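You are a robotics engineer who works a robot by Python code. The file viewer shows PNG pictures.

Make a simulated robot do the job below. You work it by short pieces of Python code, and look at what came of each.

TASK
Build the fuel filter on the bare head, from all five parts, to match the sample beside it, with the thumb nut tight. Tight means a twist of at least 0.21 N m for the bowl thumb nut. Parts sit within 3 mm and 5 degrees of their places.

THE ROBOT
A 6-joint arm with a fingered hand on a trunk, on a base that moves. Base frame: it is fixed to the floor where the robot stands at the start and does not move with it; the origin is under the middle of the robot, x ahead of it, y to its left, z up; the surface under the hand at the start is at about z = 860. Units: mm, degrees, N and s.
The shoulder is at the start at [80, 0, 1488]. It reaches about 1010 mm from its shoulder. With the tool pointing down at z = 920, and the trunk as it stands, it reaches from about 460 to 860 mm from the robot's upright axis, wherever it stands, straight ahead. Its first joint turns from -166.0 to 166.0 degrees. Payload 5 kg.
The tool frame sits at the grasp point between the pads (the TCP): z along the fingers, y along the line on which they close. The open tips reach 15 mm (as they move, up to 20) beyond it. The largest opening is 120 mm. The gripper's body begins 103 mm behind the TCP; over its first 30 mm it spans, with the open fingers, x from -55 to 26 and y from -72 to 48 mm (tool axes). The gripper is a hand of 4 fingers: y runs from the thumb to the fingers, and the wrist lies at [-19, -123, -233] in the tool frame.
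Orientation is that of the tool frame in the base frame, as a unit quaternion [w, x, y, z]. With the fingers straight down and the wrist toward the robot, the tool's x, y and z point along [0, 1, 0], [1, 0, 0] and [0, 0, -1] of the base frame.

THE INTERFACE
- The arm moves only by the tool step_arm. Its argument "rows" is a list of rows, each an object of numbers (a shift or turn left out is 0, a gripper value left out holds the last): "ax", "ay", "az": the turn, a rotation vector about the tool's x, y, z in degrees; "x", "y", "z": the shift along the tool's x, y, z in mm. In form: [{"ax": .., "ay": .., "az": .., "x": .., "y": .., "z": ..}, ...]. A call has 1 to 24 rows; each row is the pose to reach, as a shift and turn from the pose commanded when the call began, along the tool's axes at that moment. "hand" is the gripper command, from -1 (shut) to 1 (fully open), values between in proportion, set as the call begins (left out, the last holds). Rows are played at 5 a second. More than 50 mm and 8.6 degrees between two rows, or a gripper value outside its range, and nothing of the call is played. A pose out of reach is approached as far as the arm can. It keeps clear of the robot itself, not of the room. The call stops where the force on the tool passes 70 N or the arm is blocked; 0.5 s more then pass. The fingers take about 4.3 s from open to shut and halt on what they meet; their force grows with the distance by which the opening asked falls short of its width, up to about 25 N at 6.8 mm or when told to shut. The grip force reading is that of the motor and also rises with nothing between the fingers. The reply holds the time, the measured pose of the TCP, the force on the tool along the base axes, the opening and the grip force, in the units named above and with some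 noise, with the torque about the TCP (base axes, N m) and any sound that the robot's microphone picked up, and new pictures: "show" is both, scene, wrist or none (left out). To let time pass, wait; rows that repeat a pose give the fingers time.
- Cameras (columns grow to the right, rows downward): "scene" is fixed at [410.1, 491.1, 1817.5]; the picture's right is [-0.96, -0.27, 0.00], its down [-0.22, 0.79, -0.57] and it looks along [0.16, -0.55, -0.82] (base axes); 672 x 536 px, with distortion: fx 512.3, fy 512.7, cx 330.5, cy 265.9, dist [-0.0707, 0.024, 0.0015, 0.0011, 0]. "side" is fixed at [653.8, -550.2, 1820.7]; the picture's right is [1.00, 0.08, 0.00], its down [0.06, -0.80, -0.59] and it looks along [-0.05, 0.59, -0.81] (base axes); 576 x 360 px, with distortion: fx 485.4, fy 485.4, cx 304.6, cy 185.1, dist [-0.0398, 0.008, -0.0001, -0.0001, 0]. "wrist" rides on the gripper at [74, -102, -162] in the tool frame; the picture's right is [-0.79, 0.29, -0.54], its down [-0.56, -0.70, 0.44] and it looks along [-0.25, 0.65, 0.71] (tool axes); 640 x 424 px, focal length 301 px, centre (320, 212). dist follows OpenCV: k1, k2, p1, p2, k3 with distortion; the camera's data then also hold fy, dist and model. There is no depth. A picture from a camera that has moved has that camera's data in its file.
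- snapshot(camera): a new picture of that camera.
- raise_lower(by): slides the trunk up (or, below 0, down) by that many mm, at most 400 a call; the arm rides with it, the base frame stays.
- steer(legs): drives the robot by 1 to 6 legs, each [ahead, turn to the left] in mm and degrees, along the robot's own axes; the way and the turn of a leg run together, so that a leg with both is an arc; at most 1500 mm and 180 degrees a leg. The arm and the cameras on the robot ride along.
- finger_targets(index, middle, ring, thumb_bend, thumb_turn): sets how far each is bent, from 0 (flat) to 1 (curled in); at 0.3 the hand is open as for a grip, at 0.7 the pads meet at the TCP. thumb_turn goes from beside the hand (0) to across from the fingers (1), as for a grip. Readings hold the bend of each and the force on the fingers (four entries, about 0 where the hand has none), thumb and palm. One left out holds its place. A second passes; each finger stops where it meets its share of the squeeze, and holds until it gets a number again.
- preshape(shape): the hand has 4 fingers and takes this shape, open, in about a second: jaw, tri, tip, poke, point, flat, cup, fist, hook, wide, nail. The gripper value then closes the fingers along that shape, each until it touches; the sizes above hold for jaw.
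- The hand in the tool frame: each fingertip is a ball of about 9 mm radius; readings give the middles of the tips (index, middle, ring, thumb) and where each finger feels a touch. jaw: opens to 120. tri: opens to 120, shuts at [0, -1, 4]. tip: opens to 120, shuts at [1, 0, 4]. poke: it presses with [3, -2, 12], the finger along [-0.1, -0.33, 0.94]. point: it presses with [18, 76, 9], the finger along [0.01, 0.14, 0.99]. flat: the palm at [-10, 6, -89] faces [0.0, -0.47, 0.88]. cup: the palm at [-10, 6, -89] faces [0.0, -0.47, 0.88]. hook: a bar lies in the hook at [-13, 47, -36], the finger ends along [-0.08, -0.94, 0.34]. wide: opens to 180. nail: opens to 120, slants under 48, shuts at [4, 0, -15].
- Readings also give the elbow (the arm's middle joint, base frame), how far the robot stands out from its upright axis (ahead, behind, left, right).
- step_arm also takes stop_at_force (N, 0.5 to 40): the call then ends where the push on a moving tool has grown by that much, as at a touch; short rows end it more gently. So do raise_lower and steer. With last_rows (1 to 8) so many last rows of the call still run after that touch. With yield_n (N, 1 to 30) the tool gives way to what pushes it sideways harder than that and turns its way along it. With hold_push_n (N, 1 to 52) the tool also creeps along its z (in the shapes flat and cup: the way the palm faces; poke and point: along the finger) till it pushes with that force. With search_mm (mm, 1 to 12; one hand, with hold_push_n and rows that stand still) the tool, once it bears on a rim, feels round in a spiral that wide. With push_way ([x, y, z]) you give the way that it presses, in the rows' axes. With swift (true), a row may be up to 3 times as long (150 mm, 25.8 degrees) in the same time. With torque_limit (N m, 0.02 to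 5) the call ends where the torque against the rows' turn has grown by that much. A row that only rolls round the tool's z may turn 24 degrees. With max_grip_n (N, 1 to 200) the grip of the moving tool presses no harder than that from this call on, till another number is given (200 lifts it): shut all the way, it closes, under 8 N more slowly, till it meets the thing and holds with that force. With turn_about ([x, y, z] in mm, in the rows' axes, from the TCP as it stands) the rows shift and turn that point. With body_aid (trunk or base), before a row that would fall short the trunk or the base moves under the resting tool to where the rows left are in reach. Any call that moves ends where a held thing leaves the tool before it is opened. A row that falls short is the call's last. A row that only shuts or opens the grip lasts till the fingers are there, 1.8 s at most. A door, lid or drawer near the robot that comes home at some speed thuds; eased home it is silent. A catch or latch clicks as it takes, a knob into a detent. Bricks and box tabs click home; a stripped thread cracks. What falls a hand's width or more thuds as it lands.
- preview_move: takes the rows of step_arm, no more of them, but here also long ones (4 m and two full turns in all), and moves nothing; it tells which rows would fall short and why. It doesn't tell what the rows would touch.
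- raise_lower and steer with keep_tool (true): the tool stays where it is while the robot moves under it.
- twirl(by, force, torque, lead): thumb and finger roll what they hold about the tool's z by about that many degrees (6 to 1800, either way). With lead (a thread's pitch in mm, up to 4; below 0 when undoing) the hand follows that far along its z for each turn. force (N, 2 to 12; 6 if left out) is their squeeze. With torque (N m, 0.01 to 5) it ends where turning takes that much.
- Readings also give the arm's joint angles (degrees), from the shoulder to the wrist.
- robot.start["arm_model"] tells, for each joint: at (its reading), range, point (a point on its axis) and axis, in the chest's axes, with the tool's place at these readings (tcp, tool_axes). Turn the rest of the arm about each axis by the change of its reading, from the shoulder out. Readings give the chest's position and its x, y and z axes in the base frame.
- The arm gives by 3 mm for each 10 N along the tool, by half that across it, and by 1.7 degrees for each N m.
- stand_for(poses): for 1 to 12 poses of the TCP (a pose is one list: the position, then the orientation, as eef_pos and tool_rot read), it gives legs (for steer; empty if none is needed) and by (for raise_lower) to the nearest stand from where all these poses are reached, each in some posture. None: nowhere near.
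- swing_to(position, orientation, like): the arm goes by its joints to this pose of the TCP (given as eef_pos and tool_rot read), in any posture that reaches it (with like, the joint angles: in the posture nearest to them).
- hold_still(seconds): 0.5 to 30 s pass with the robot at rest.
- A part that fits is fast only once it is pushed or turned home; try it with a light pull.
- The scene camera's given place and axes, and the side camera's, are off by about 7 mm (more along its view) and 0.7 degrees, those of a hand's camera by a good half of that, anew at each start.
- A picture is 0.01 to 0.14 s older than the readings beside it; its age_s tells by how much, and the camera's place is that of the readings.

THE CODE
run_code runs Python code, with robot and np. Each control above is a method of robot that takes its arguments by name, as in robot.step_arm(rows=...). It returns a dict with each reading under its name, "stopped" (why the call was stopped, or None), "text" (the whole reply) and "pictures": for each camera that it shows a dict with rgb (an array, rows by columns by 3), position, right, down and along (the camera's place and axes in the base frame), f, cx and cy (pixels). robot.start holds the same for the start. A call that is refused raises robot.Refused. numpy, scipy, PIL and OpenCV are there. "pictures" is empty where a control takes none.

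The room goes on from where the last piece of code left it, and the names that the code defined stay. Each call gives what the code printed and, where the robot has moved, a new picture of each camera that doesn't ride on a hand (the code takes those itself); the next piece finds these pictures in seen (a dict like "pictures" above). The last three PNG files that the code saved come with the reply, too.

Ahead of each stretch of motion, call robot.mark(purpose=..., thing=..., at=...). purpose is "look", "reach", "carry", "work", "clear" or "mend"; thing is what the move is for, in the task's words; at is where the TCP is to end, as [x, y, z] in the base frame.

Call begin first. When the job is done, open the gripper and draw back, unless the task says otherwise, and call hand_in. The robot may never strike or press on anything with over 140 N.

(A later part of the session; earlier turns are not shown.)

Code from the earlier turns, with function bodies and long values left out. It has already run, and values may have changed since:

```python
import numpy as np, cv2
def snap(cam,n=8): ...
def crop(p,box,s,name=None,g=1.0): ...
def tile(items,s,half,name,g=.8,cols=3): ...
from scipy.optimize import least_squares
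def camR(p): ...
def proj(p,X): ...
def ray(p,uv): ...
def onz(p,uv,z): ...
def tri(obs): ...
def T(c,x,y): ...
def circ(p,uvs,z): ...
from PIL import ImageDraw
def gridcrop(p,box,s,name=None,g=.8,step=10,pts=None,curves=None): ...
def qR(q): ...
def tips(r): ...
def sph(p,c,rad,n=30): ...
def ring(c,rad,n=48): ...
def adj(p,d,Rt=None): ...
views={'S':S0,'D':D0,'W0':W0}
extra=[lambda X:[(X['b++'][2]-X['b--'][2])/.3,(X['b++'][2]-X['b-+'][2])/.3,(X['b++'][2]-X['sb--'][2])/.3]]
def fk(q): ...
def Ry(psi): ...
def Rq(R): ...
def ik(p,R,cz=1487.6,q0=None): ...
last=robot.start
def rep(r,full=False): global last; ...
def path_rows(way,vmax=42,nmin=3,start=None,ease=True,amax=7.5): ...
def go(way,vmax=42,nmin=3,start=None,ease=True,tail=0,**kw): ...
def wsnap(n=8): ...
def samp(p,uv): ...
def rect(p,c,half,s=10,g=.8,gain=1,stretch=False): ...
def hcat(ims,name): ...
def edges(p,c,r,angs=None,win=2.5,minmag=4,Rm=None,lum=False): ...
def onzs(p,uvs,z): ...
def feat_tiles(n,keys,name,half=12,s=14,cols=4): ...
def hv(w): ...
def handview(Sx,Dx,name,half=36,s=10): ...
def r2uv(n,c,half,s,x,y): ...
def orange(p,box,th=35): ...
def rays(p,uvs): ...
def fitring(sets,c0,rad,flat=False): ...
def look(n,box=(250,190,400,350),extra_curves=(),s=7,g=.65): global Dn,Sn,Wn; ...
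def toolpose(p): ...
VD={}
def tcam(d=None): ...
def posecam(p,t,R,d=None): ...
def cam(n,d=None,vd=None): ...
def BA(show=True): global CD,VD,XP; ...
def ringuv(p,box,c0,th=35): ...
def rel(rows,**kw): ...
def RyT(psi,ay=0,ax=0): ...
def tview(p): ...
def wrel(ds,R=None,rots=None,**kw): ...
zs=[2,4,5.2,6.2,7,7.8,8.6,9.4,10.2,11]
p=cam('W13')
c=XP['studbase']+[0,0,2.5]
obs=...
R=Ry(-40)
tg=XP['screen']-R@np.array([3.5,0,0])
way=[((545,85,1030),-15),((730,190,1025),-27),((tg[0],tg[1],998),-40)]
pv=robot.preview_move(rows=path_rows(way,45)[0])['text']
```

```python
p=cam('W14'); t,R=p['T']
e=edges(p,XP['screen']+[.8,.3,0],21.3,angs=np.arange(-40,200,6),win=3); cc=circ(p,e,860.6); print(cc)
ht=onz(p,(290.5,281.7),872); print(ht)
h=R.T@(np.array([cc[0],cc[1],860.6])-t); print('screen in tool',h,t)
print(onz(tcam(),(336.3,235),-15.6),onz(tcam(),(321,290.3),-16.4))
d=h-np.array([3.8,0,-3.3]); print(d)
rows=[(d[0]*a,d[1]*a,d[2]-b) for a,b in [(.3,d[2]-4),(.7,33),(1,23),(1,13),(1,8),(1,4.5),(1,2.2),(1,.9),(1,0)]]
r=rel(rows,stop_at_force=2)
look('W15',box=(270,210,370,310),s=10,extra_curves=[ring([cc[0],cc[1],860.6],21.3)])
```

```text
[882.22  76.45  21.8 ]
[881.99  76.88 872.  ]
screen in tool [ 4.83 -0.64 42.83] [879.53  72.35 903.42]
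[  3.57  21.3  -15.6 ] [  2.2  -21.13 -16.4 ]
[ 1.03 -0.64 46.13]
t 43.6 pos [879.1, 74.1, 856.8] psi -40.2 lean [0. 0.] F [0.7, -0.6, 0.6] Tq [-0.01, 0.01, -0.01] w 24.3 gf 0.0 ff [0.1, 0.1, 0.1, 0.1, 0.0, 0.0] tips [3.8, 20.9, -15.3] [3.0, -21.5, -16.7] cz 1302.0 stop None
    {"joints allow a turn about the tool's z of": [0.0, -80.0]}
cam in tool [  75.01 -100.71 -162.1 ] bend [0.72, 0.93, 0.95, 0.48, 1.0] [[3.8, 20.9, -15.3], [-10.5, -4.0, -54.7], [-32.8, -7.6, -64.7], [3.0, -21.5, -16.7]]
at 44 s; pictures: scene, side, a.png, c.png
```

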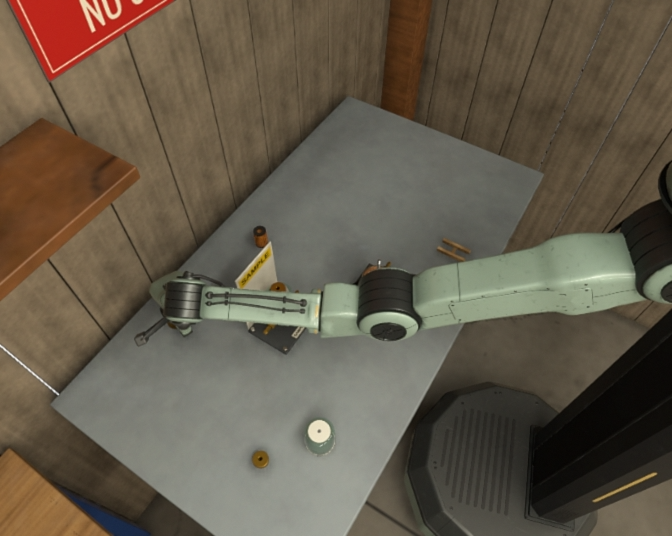

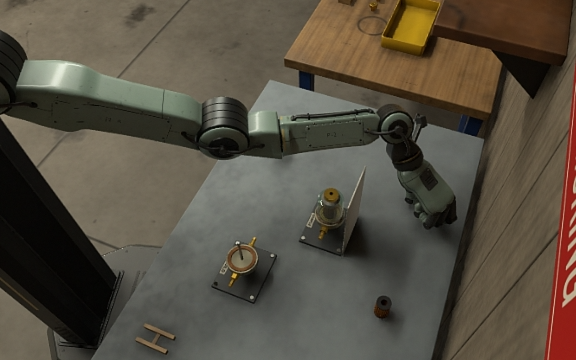

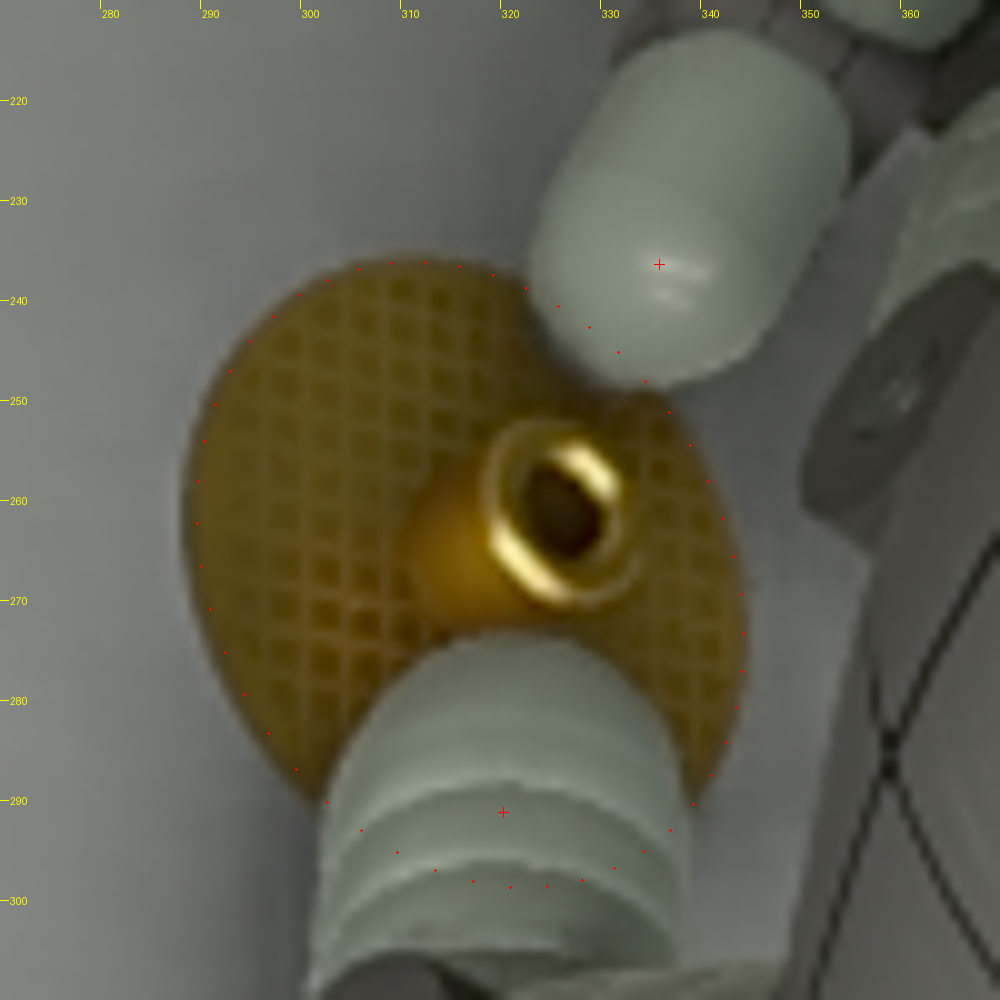

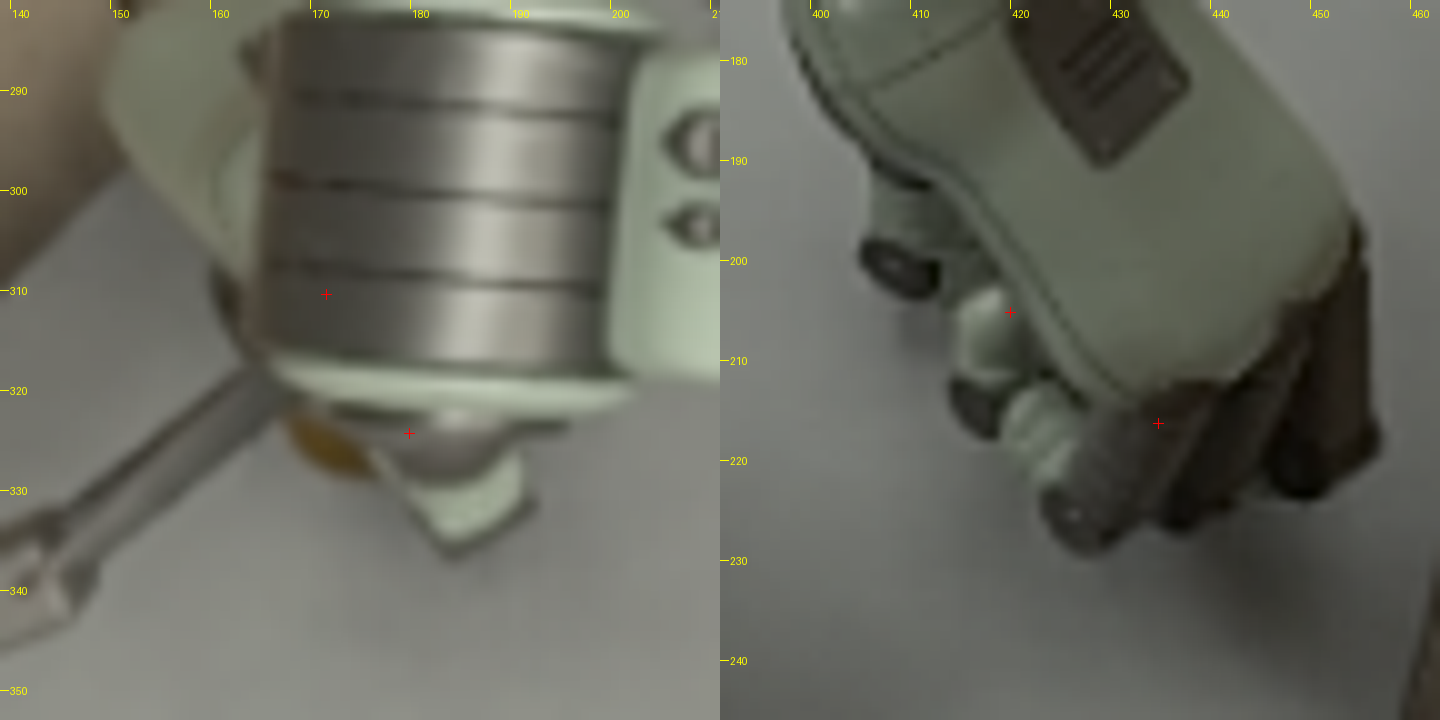

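```python
print('hub in tool',onz(tcam(),(326.7,260.6),-15))
r=rel([(0,0,0)],hand=-1,max_grip_n=8)
look('W16',box=(270,210,370,310),s=10)
if min(r['finger forces'][0],r['finger forces'][4])>1:
    robot.mark(purpose='carry',thing='screen',at=[482,-109,917])
    r=rel([(0,0,-4),(0,0,-12),(0,0,-22),(0,0,-30)])
    look('W17',box=(270,210,370,310),s=10)
```

```text
hub in tool [  4.08  -0.25 -15.  ]
t 45.3 pos [879.1, 74.2, 856.4] psi -40.2 lean [0.1  0.05] F [-0.3, -0.3, 1.0] Tq [-0.02, -0.01, -0.01] w 6.8 gf 8.4 ff [5.7, 0.0, 0.0, 0.0, 5.7, 0.1] tips [6.2, 10.3, -15.1] [2.6, -14.7, -17.1] cz 1302.0 stop None
    {'mean force': [0.1, -0.21, 0.14], 'touch': [[3.9, 4.0, -13.9], None, None, [5.2, -7.7, -15.1]], "joints allow a turn about the tool's z of": [0.0, -80.0]}
cam in tool [  75.17 -100.59 -162.05] bend [0.75, 0.97, 0.99, 0.48, 1.0] [[6.2, 10.3, -15.1], [-10.7, -3.9, -63.5], [-32.7, -8.4, -71.6], [2.6, -14.7, -17.1]]
t 46.6 pos [879.8, 74.4, 886.3] psi -40.2 lean [0. 0.] F [-1.0, -0.5, 0.4] Tq [0.01, -0.02, 0.01] w 3.6 gf 8.4 ff [6.2, 0.0, 0.0, 0.0, 6.3, 0.0] tips [5.9, 8.9, -13.3] [2.6, -14.7, -17.1] cz 1301.9 stop None
    {'touch': [[4.8, 3.0, -8.2], None, None, [5.0, -9.3, -7.5]], "joints allow a turn about the tool's z of": [10.0, -80.0]}
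cam in tool [  72.1  -101.52 -161.  ] bend [0.75, 1.0, 1.0, 0.48, 1.0] [[5.9, 8.9, -13.3], [-10.8, -3.2, -69.3], [-32.6, -4.6, -78.1], [2.6, -14.7, -17.1]]
at 47 s; pictures: scene, side, a.png, c.png
```

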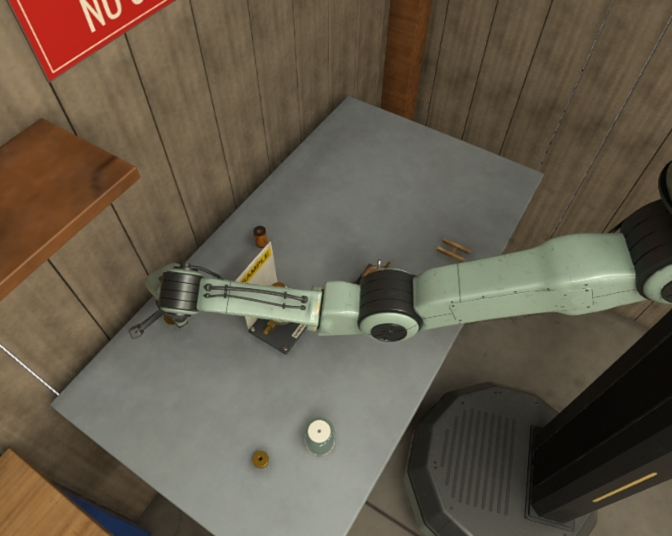

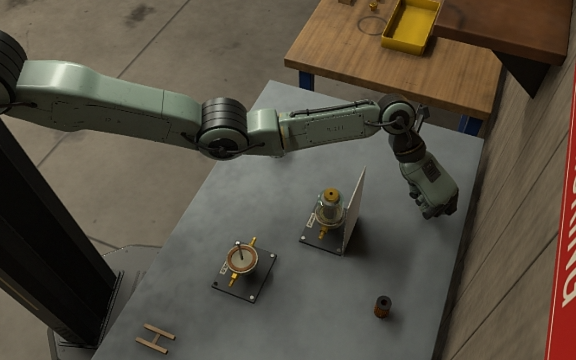

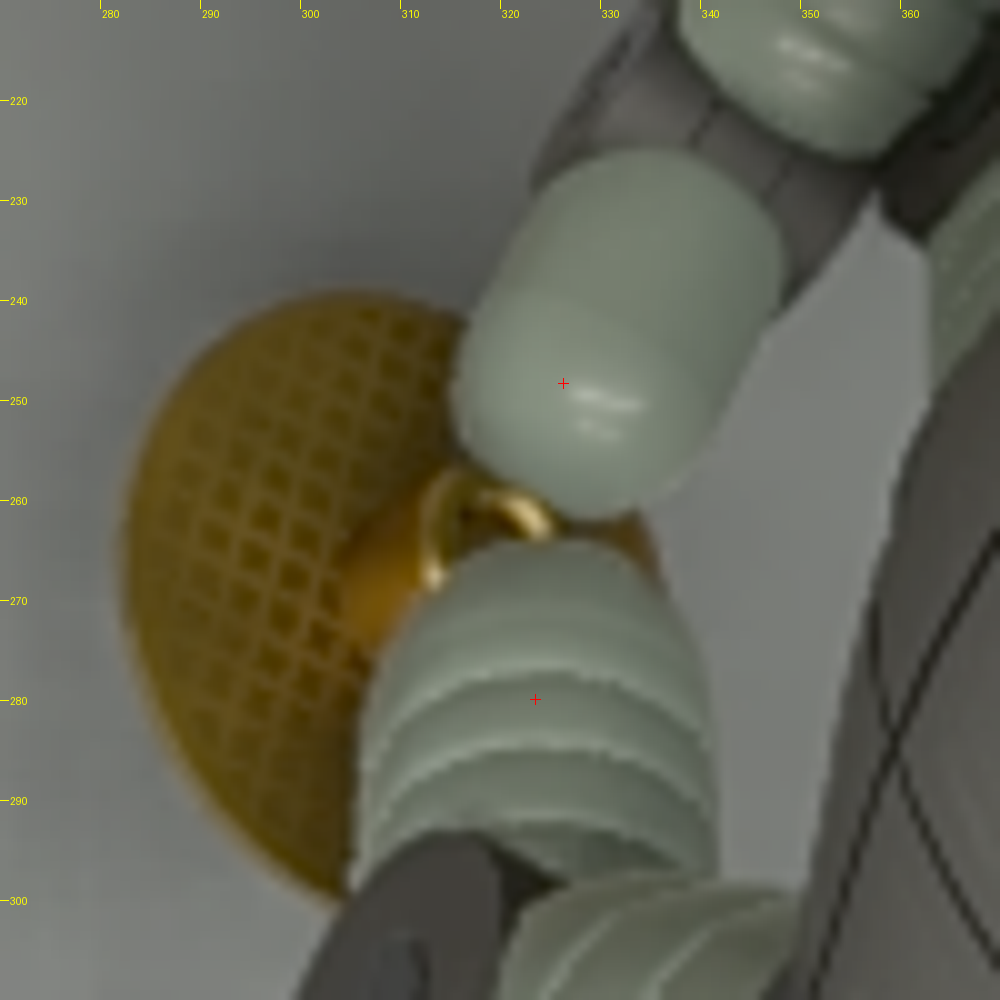

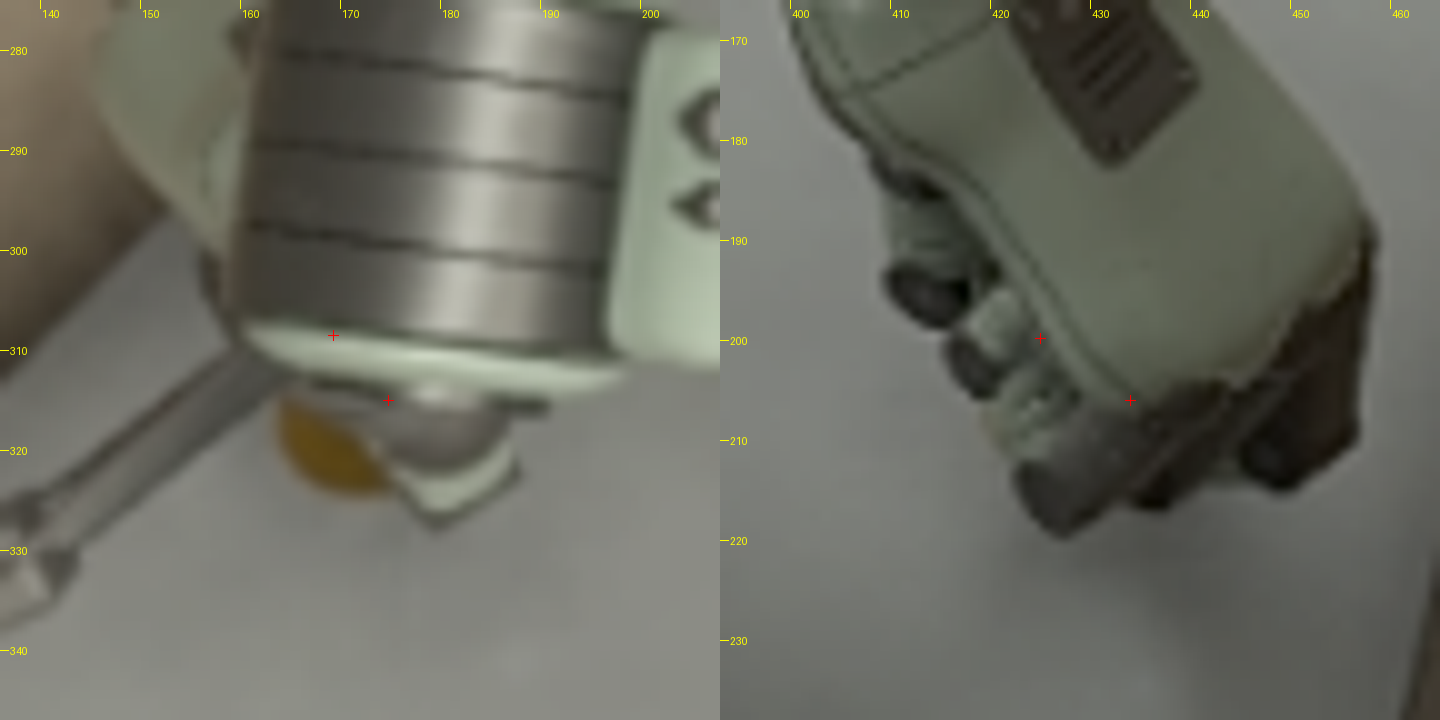

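```python
def discfit(sets,c0,rad,free_r=False,prior=None):
    rs=[rays(p,uv)+(w,) for p,uv,w in sets]
    def f(x):
        n=np.array([x[3],x[4],1.]); out=[]
        for o,v,w in rs:
            X=o+v*(((x[:3]-o)@n)/(v@n))[:,None]; out.append(w*(np.linalg.norm(X-x[:3],axis=1)-x[5]))
        out.append([(x[5]-rad)*(1e-3 if free_r else 100)])
        if prior: out.append(prior(x))
        return np.concatenate(out)
    s=least_squares(f,[*c0,0,0,rad],loss='soft_l1',f_scale=.3); return s.x[:3],np.degrees(np.arctan(s.x[3:5])),s.x[5],np.sqrt((s.fun**2).mean())
def yel_edge(p,c,r,angs,win=6):
    t=np.radians(np.asarray(angs,float)); e=np.stack([np.cos(t),np.sin(t),0*t],1); out=[]
    s=np.arange(r-win,r+win,.05)
    for d in e:
        uv=proj(p,np.array(c)+s[:,None]*d); a=samp(p,uv); y=a[:,0]-a[:,2]; hi=np.median(y[:30]); lo=np.median(y[-30:])
        if hi-lo<20: continue
        k=np.nonzero(y>(hi+lo)/2)[0].max(); out.append(uv[k])
    return np.array(out)
for n,c in [('W15',[4,0,-3.6]),('W16',[5,-2,-3.6]),('W17',[6,-3,-2])]:
    q=tview(views[n]); e=yel_edge(q,c,21.5,np.r_[np.arange(-70,56,4),np.arange(175,190,4)],4)
    print(n,len(e),discfit([(q,e,1)],c,21.6),discfit([(q,e,1)],c,21.6,True,lambda x:[(x[2]-c[2])*10]))
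r=rep(robot.raise_lower(by=95))
gs=np.array([6,-3,-1.]); Rg=Ry(-15); tg=XP['studtop']+[0,0,14]-Rg@gs
way=[((730,190,1020),-27),((545,85,1028),-17),((tg[0]+3,tg[1]+25,tg[2]+15),-15),(tg,-15)]
pv=robot.preview_move(rows=path_rows(way,38)[0])['text']; print(pv)
if pv.startswith('every row'):
    r=go(way,38)
    look('W18',box=(250,210,370,330),s=9)
```

```text
W15 36 (array([ 2.97,  1.12, -2.5 ]), array([-1.02,  2.06]), np.float64(21.59999956259163), np.float64(0.05152735293259891)) (array([ 3.45,  0.4 , -3.6 ]), array([-1.04,  2.08]), np.float64(21.44885246728883), np.float64(0.05050154764312269))
W16 32 (array([ 10.41, -16.1 , -27.56]), array([-6.11, -5.15]), np.float64(21.599999747472243), np.float64(0.041110548730624745)) (array([ 0.38, -0.69, -3.6 ]), array([-4.98, -3.69]), np.float64(24.52565963056176), np.float64(0.046796984649448134))
W17 32 (array([  9.72, -12.53, -16.79]), array([-5.34, -2.33]), np.float64(21.599999523283056), np.float64(0.057043535844165744)) (array([ 4.17, -3.41, -2.  ]), array([-4.18, -0.82]), np.float64(23.049809647973717), np.float64(0.06099160719364671))
t 48.4 pos [879.0, 74.2, 980.1] psi -40.2 lean [0. 0.] F [0.2, 0.0, -0.1] Tq [0.0, 0.0, 0.01] w 3.6 gf 7.6 ff [6.1, 0.1, 0.0, 0.1, 6.3, 0.0] tips [5.9, 8.9, -13.3] [2.6, -14.7, -17.1] cz 1396.3 stop None
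    {'touch': [[4.6, 3.0, -8.1], None, None, [4.2, -8.3, -8.0]]}
every row is in reach
fingertips at the last pose, as now bent (base frame): [[495.0, -110.0, 1015.0], [479.0, -123.0, 1070.0], [471.0, -144.0, 1079.0], [471.0, -106.0, 1018.0]]
t 52.6 pos [484.8, -112.5, 1000.4] psi -15.0 lean [0.27 0.21] F [0.8, 0.3, -0.3] Tq [-0.01, 0.03, -0.01] w 3.2 gf 8.0 ff [6.2, 0.0, 0.0, 0.0, 6.5, 0.0] tips [5.9, 8.9, -13.3] [3.2, -15.1, -15.9] cz 1396.3 stop None
    {'touch': [[5.5, 2.7, -7.0], None, None, [4.0, -7.4, -8.4]], "joints allow a turn about the tool's z of": [40.0, -40.0]}
cam in tool [  72.6  -100.98 -162.33] bend [0.75, 1.0, 1.0, 0.48, 1.0] [[5.9, 8.9, -13.3], [-10.8, -3.2, -69.3], [-32.6, -4.6, -78.1], [3.2, -15.1, -15.9]]
at 53 s; pictures: scene, side, a.png, c.png
```

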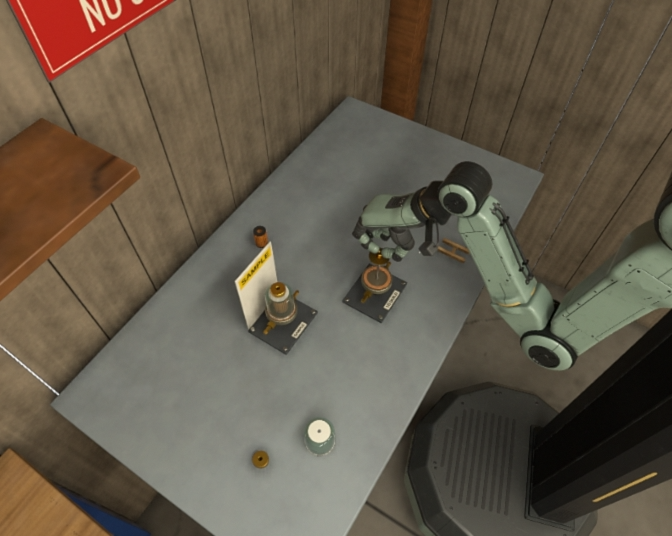

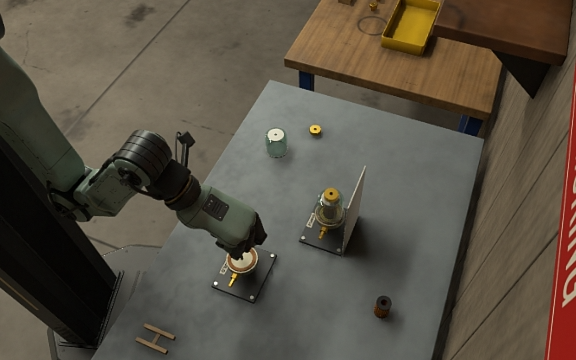

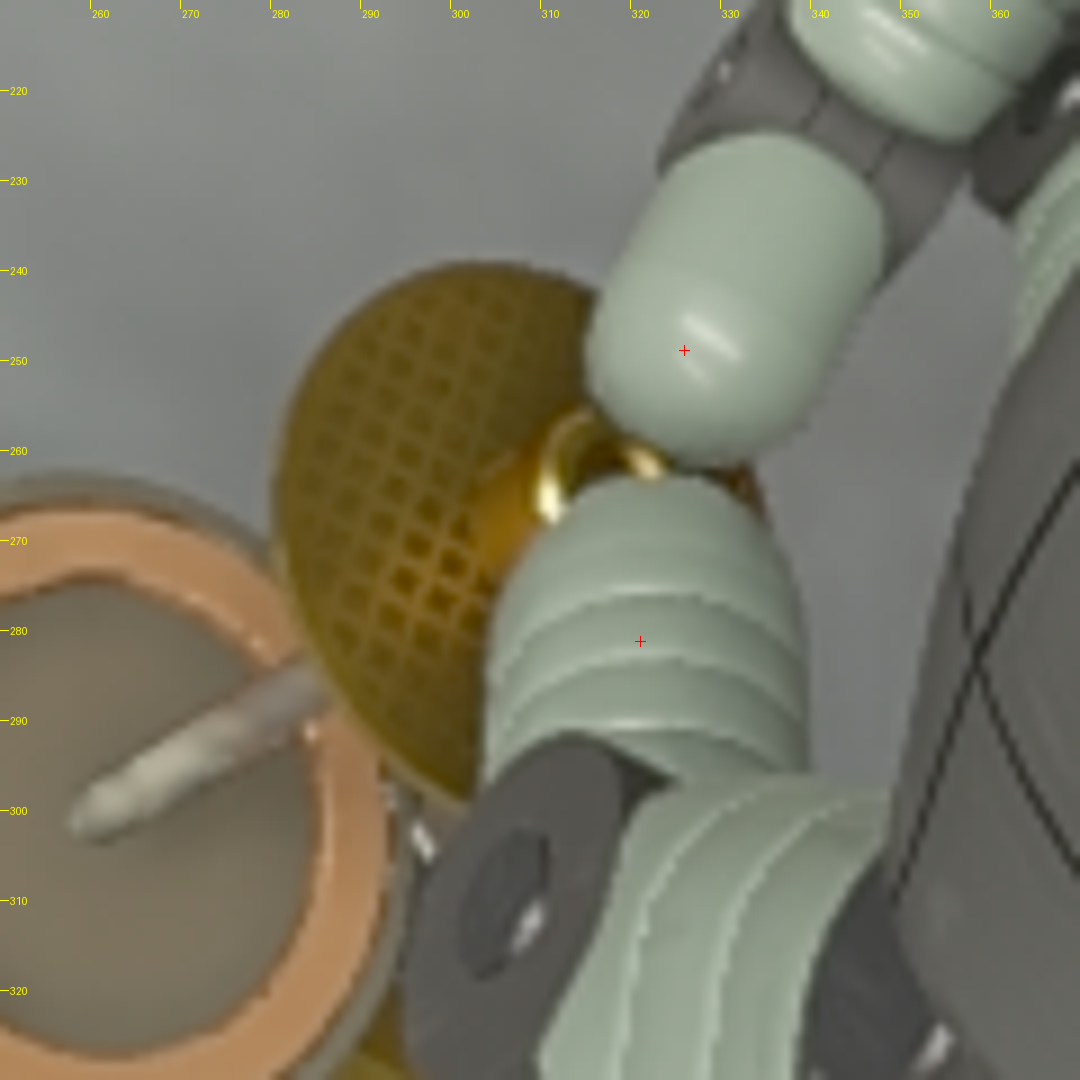

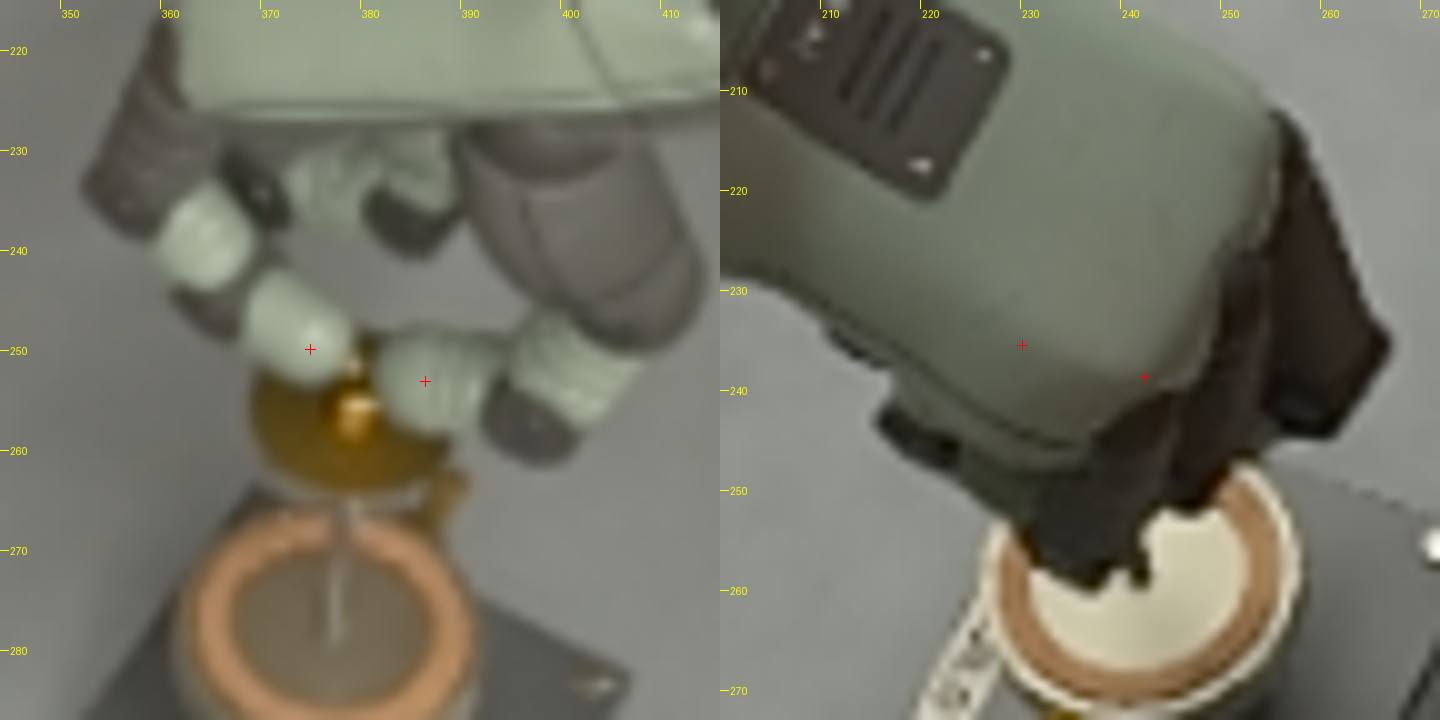

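```python
def match(ref,new,X,half=9,s=4,srch=4):
    # rectified template match on the level plane through X: returns pixel in new of what is at X in ref
    A=np.array(rect(ref,X,half,s)).astype(np.float32); B=np.array(rect(new,X,half+srch,s)).astype(np.float32)
    m=cv2.matchTemplate(B,A,cv2.TM_CCOEFF_NORMED); j,i=np.unravel_index(m.argmax(),m.shape)
    if not(0<i<m.shape[1]-1 and 0<j<m.shape[0]-1): return None,0
    di=.5*(m[j,i-1]-m[j,i+1])/(m[j,i-1]-2*m[j,i]+m[j,i+1]); dj=.5*(m[j-1,i]-m[j+1,i])/(m[j-1,i]-2*m[j,i]+m[j+1,i])
    return proj(new,np.array(X)+[(i+di)/s-srch,-((j+dj)/s-srch),0])[0],m.max()
p10=cam('W10')
LM={'b++':XP['b++'],'b-+':XP['b-+'],'b--':XP['b--'],'sb--':XP['sb--'],'lab':onz(p10,(226,361),868.5),'slab':onz(p10,(154.5,173.5),868.5),'sb-+':onz(p10,(111,145.5),XP['sb--'][2]),'snut':XP['samplenut'],'barb':onz(p10,(210,281),909)}
print(LM)
def refine(n,more=(),skip=('barb',),ref='W10'):
    VD.pop(n,None); p=cam(n); L=list(more)
    for k,X in LM.items():
        if k in skip: continue
        u=proj(p,X)[0]
        if not(15<u[0]<625 and 12<u[1]<412): continue
        uv,sc=match(cam(ref),p,X)
        if sc>.8: L.append((X,uv,.3)); print(k,round(sc,2),uv-u,end='; ')
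    def f(e):
        c=cam(n,None,{n:e}); return np.r_[np.concatenate([(proj(c,X)[0]-uv)/s for X,uv,s in L]),e/np.array([.55,.55,.55,.13,.13,.13])]
    s=least_squares(f,np.zeros(6),loss='soft_l1',f_scale=2); VD[n]=s.x; print('\ncorr',s.x,'res',s.fun[:-6]*.3); return cam(n)
p=refine('W18',[(XP['studbase'],(261,299.8),.3)]); t,R=p['T']; print(t)
q=tview(Wn); ew=yel_edge(q,[7.5,-2,-1],21.5,np.r_[np.arange(-50,56,4),np.arange(176,186,2)],3)
c0=t+R@np.array([7.5,-2,-1]); Sc=cam(Sn); es=yel_edge(Sc,c0,21.5,np.arange(10,150,6),5)
for pr in (lambda x:[x[3]*20,x[4]*20],lambda x:[x[3]*300,x[4]*300],lambda x:[x[3]*20,x[4]*20,(x[2]-c0[2])*3]):
    o=discfit([(p,ew,1),(Sc,es,.4)],c0,21.45,prior=pr); print(o,R.T@(o[0]-t))
c=np.r_[XP['studtop'][:2],c0[2]]
def rectc(p,c,half,s,rads,**k):
    im=rect(p,c,half,s,**k); d=ImageDraw.Draw(im)
    for r_ in rads:
        for a in np.radians(np.arange(0,360,6 if r_>10 else 20)):
            x,y=(half+r_*np.cos(a))*s,(half+r_*np.sin(a))*s; d.ellipse([x-1,y-1,x+1,y+1],fill=(255,0,0))
    return im
hcat([rectc(p,c,26,14,[21.45,6]),rectc(Sc,c,26,14,[21.45,6])],'a.png')
gridcrop(Wn,(250,220,350,320),10,'b.png',.65,curves=[ew,proj(p,[XP['studbase']+[0,0,z] for z in range(0,95,3)])])
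```

```text
{'b++': array([537.93, -67.34, 871.99]), 'b-+': array([457.6 , -42.98, 872.05]), 'b--': array([ 427.51, -142.3 ,  871.96]), 'sb--': array([600.69, -17.51, 871.98]), 'lab': array([442.71, -91.97, 868.5 ]), 'slab': array([616.79,  32.49, 868.5 ]), 'sb-+': array([630.37,  81.37, 871.98]), 'snut': array([656.25,  19.53, 998.  ]), 'barb': array([498.09, -53.34, 909.  ])}
b++ 0.97 [ 0.11 -0.11]; b-+ 0.96 [0.19 0.05]; b-- 0.96 [ 0.21 -0.07]; sb-- 0.96 [0.06 0.07]; lab 0.97 [ 0.23 -0.04]; slab 0.98 [0.14 0.03]; sb-+ 0.96 [0.22 0.21]; snut 0.98 [-0.27 -0.07]; 
corr [-0.19 -0.06 -0.17  0.08 -0.04 -0.02] res [-0.17  0.39  0.03  0.03  0.03 -0.14  0.07 -0.07  0.03 -0.06  0.02 -0.07 -0.05  0.04 -0.13 -0.06  0.13  0.04]
[ 484.92 -113.06 1000.34]
(array([ 483.72, -105.92, 1000.65]), array([-0.25,  0.41]), np.float64(21.450011104073244), np.float64(0.27872357386812924)) [ 6.59 -3.   -0.28]
(array([ 483.69, -105.88, 1000.63]), array([-0.,  0.]), np.float64(21.45001412097341), np.float64(0.27828645948996505)) [ 6.63 -3.04 -0.26]
(array([ 483.48, -105.72, 1001.36]), array([0.12, 1.06]), np.float64(21.45001310527921), np.float64(0.2761678793572407)) [ 6.73 -3.28 -0.99]
at 53 s; pictures: a.png, b.png
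```

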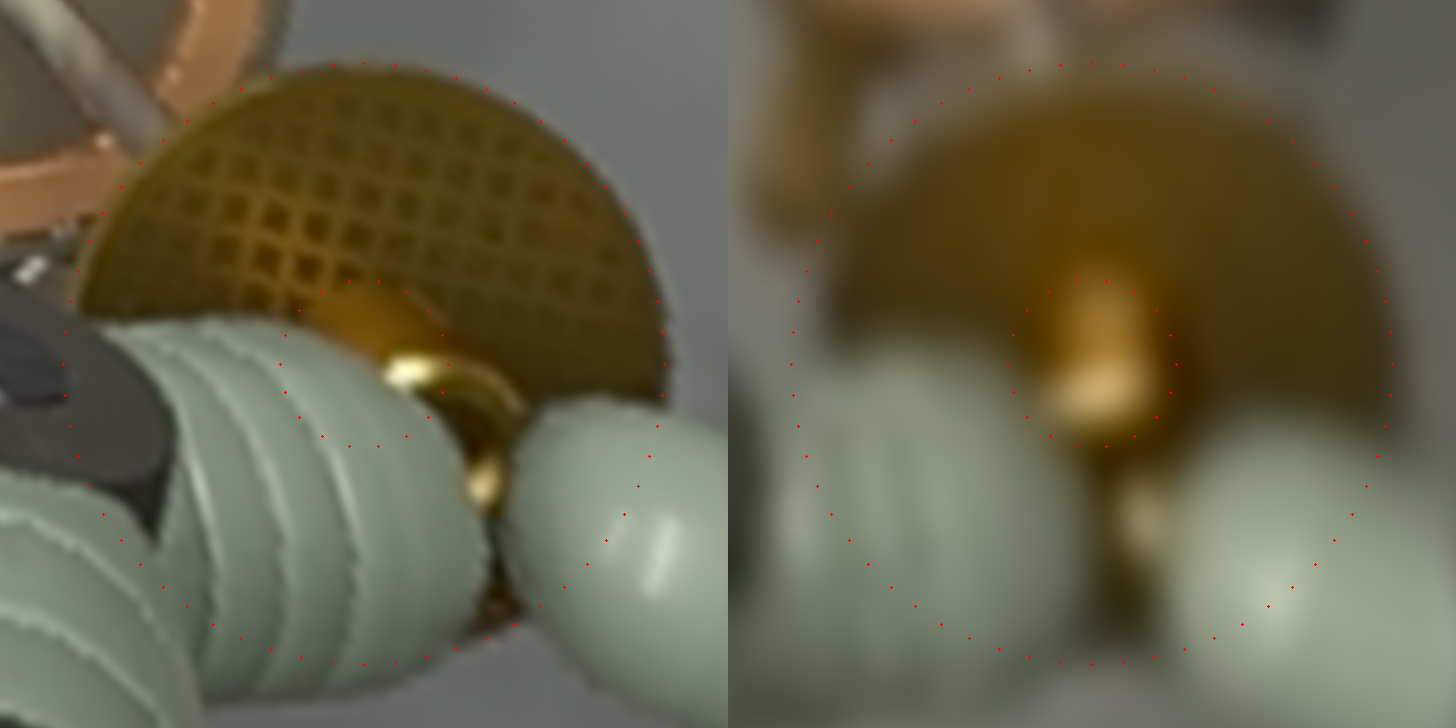

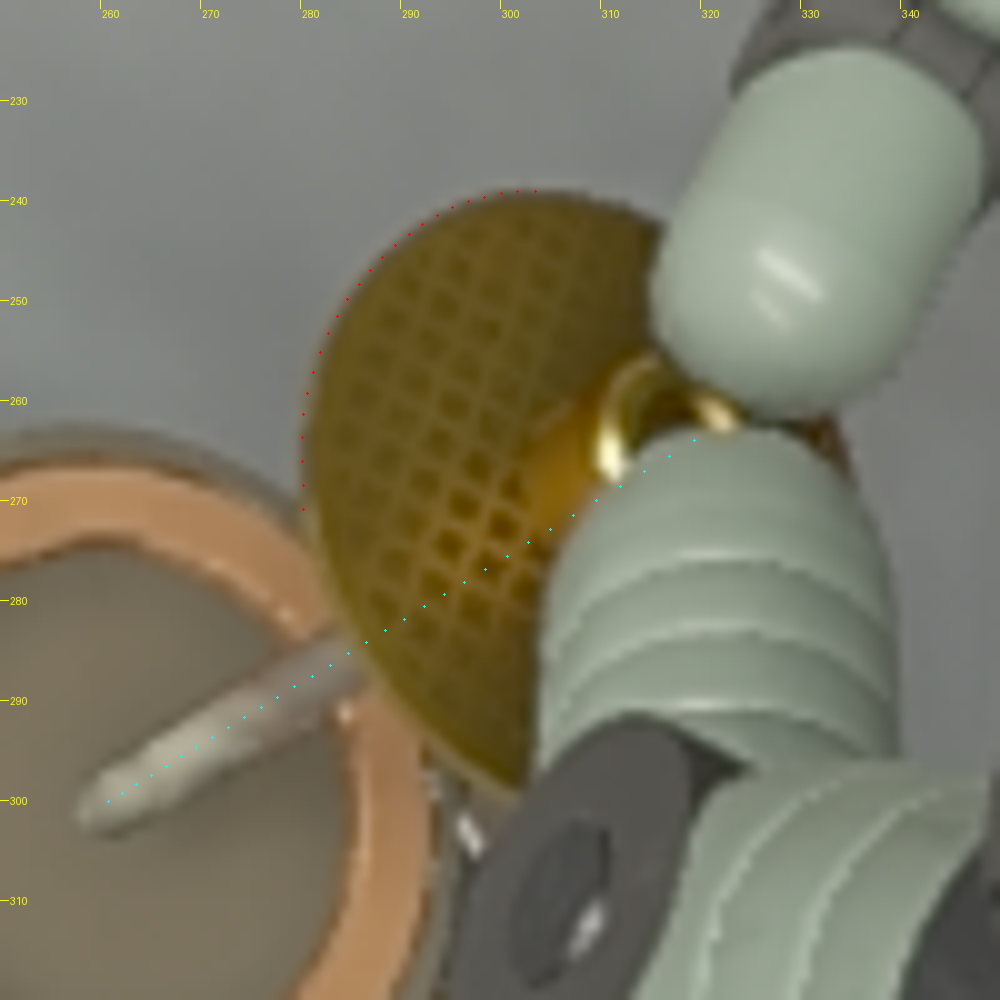

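```python
zs=[3,7,10,12,13,14,15,16.5,18.5,20.5,22]
r=wrel([(-.8,.2,-z) for z in zs],R,stop_at_force=2)
look('W19',box=(250,210,370,330),s=9)
```

```text
t 55.1 pos [484.1, -114.1, 979.6] psi -15.0 lean [0.34 0.12] F [-0.3, 0.7, 0.3] Tq [-0.02, -0.02, 0.0] w 3.2 gf 7.7 ff [6.1, 0.0, 0.0, 0.0, 6.8, 0.0] tips [5.9, 8.9, -13.3] [3.2, -15.1, -15.9] cz 1396.3 stop None
    {'touch': [[4.2, 3.5, -7.3], None, None, [3.9, -7.7, -8.3]], "joints allow a turn about the tool's z of": [50.0, -50.0]}
cam in tool [  75.44 -101.34 -160.57] bend [0.75, 1.0, 1.0, 0.48, 1.0] [[5.9, 8.9, -13.3], [-10.8, -3.2, -69.3], [-32.6, -4.6, -78.1], [3.2, -15.1, -15.9]]
at 55 s; pictures: scene, side, a.png, c.png
```

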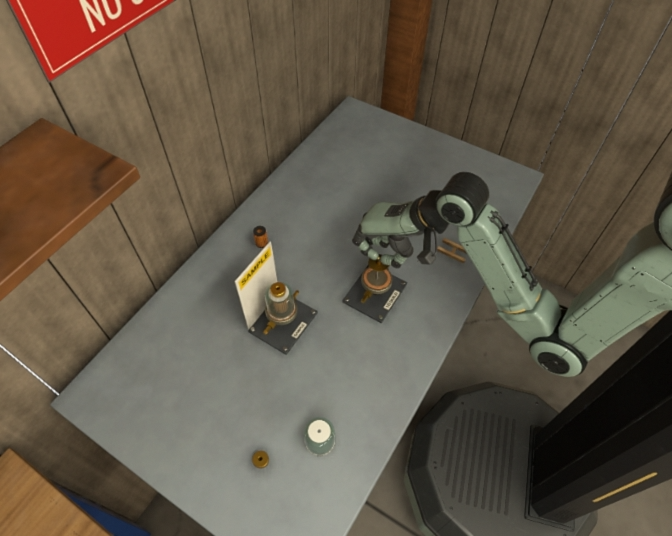

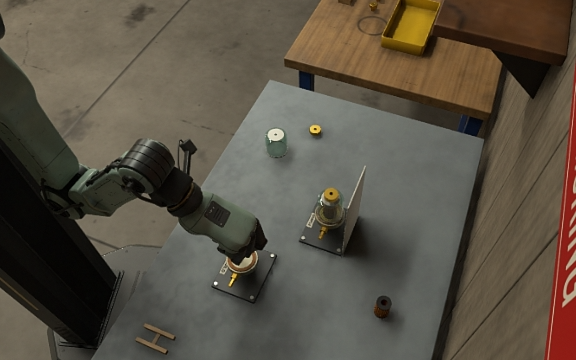

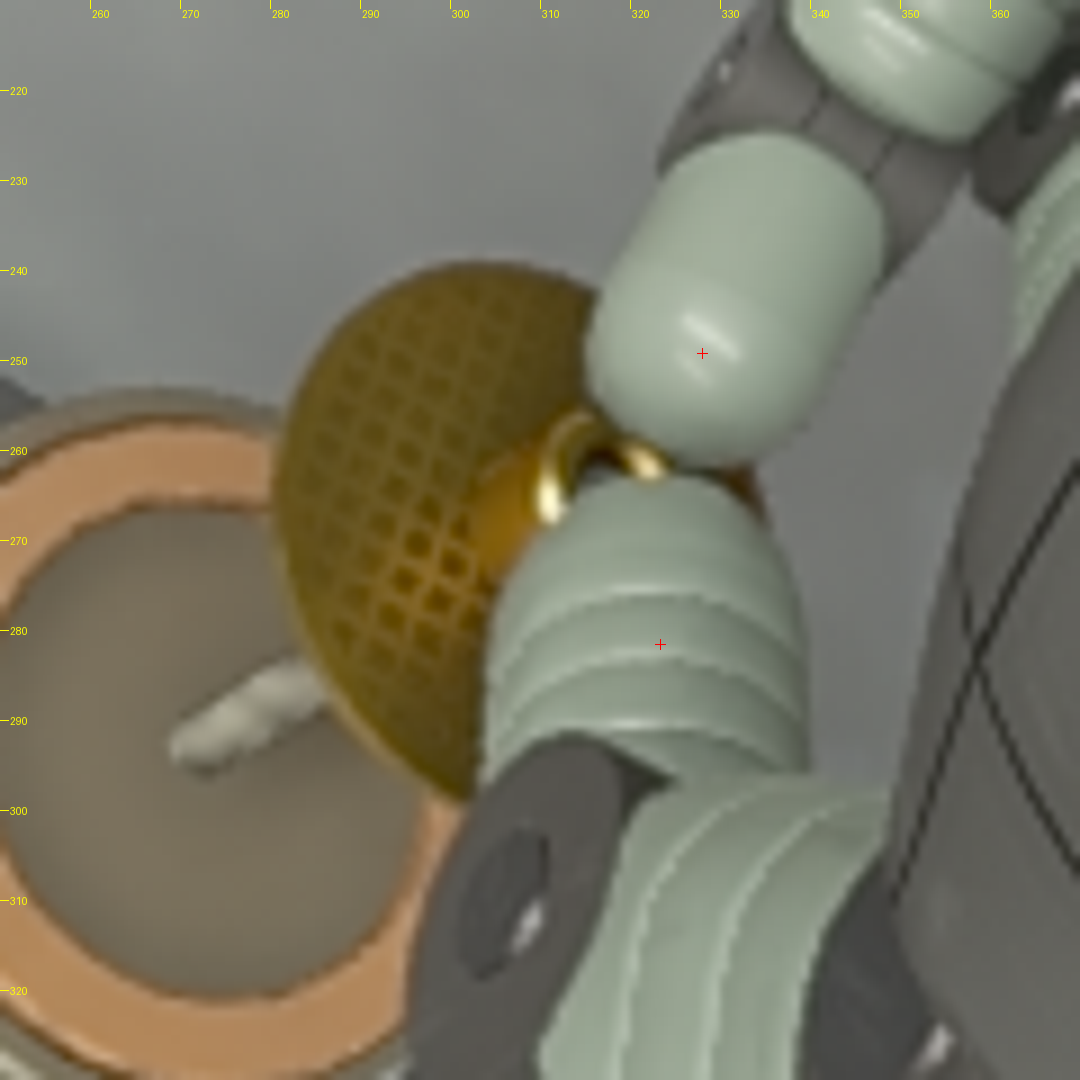

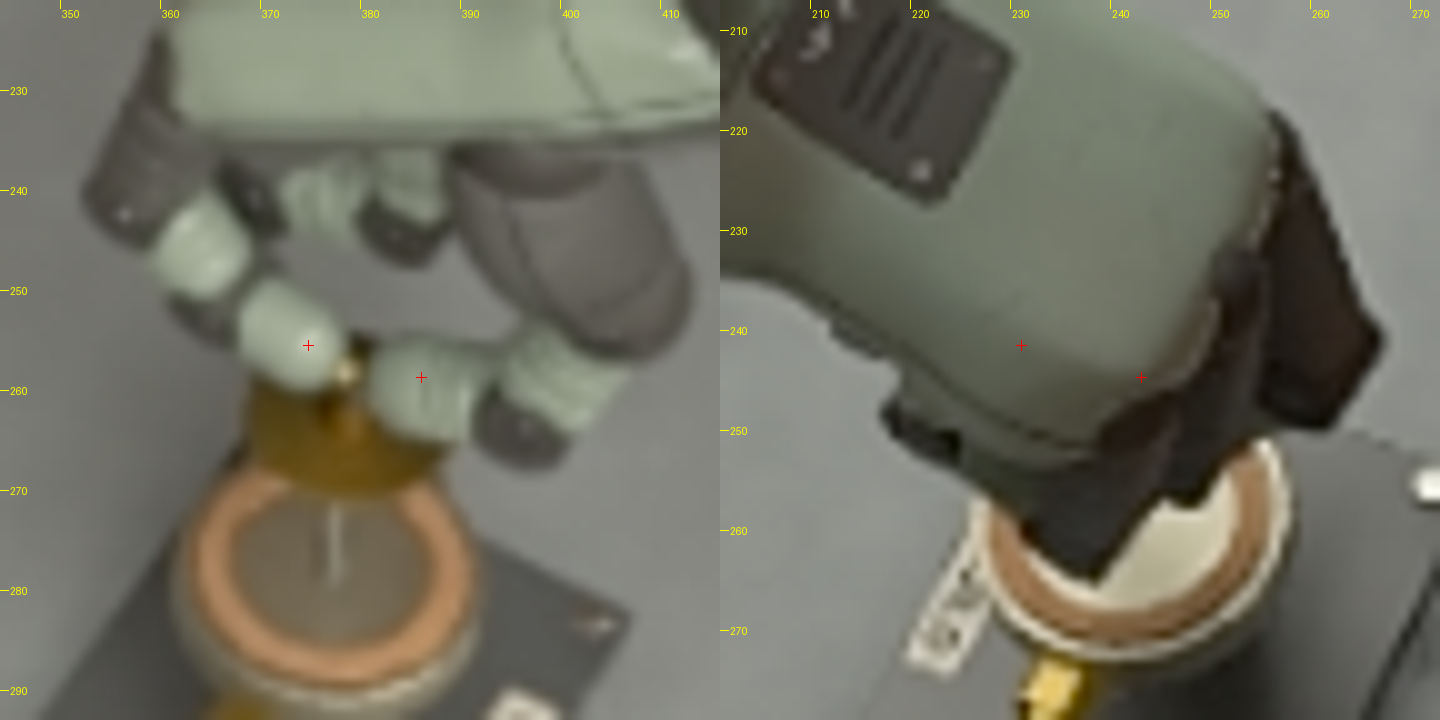

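```python
zs=[1.5,3,4.5,6,8,12,17,22,27,32,37,42,47,51,54,55.5,57,58]
r=wrel([(0,0,-z) for z in zs],R,stop_at_force=3.5,max_grip_n=3)
look('W20',box=(260,210,380,330),s=9)
```

```text
t 58.9 pos [482.8, -114.2, 922.2] psi -15.0 lean [0.43 0.19] F [0.1, 0.2, 3.5] Tq [0.02, 0.02, 0.02] w 4.1 gf 2.5 ff [3.7, 0.0, 0.1, 0.1, 3.1, 0.1] tips [5.6, 8.1, -15.1] [2.7, -15.4, -17.2] cz 1396.7 stop None
    {'touch': [[5.8, 3.0, -8.2], None, None, [5.8, -9.5, -8.3]], "joints allow a turn about the tool's z of": [70.0, -70.0]}
cam in tool [  75.17  -99.24 -161.56] bend [0.75, 0.97, 0.99, 0.48, 1.0] [[5.6, 8.1, -15.1], [-11.3, -4.3, -63.4], [-33.1, -7.4, -73.1], [2.7, -15.4, -17.2]]
at 59 s; pictures: scene, side, a.png, c.png
```

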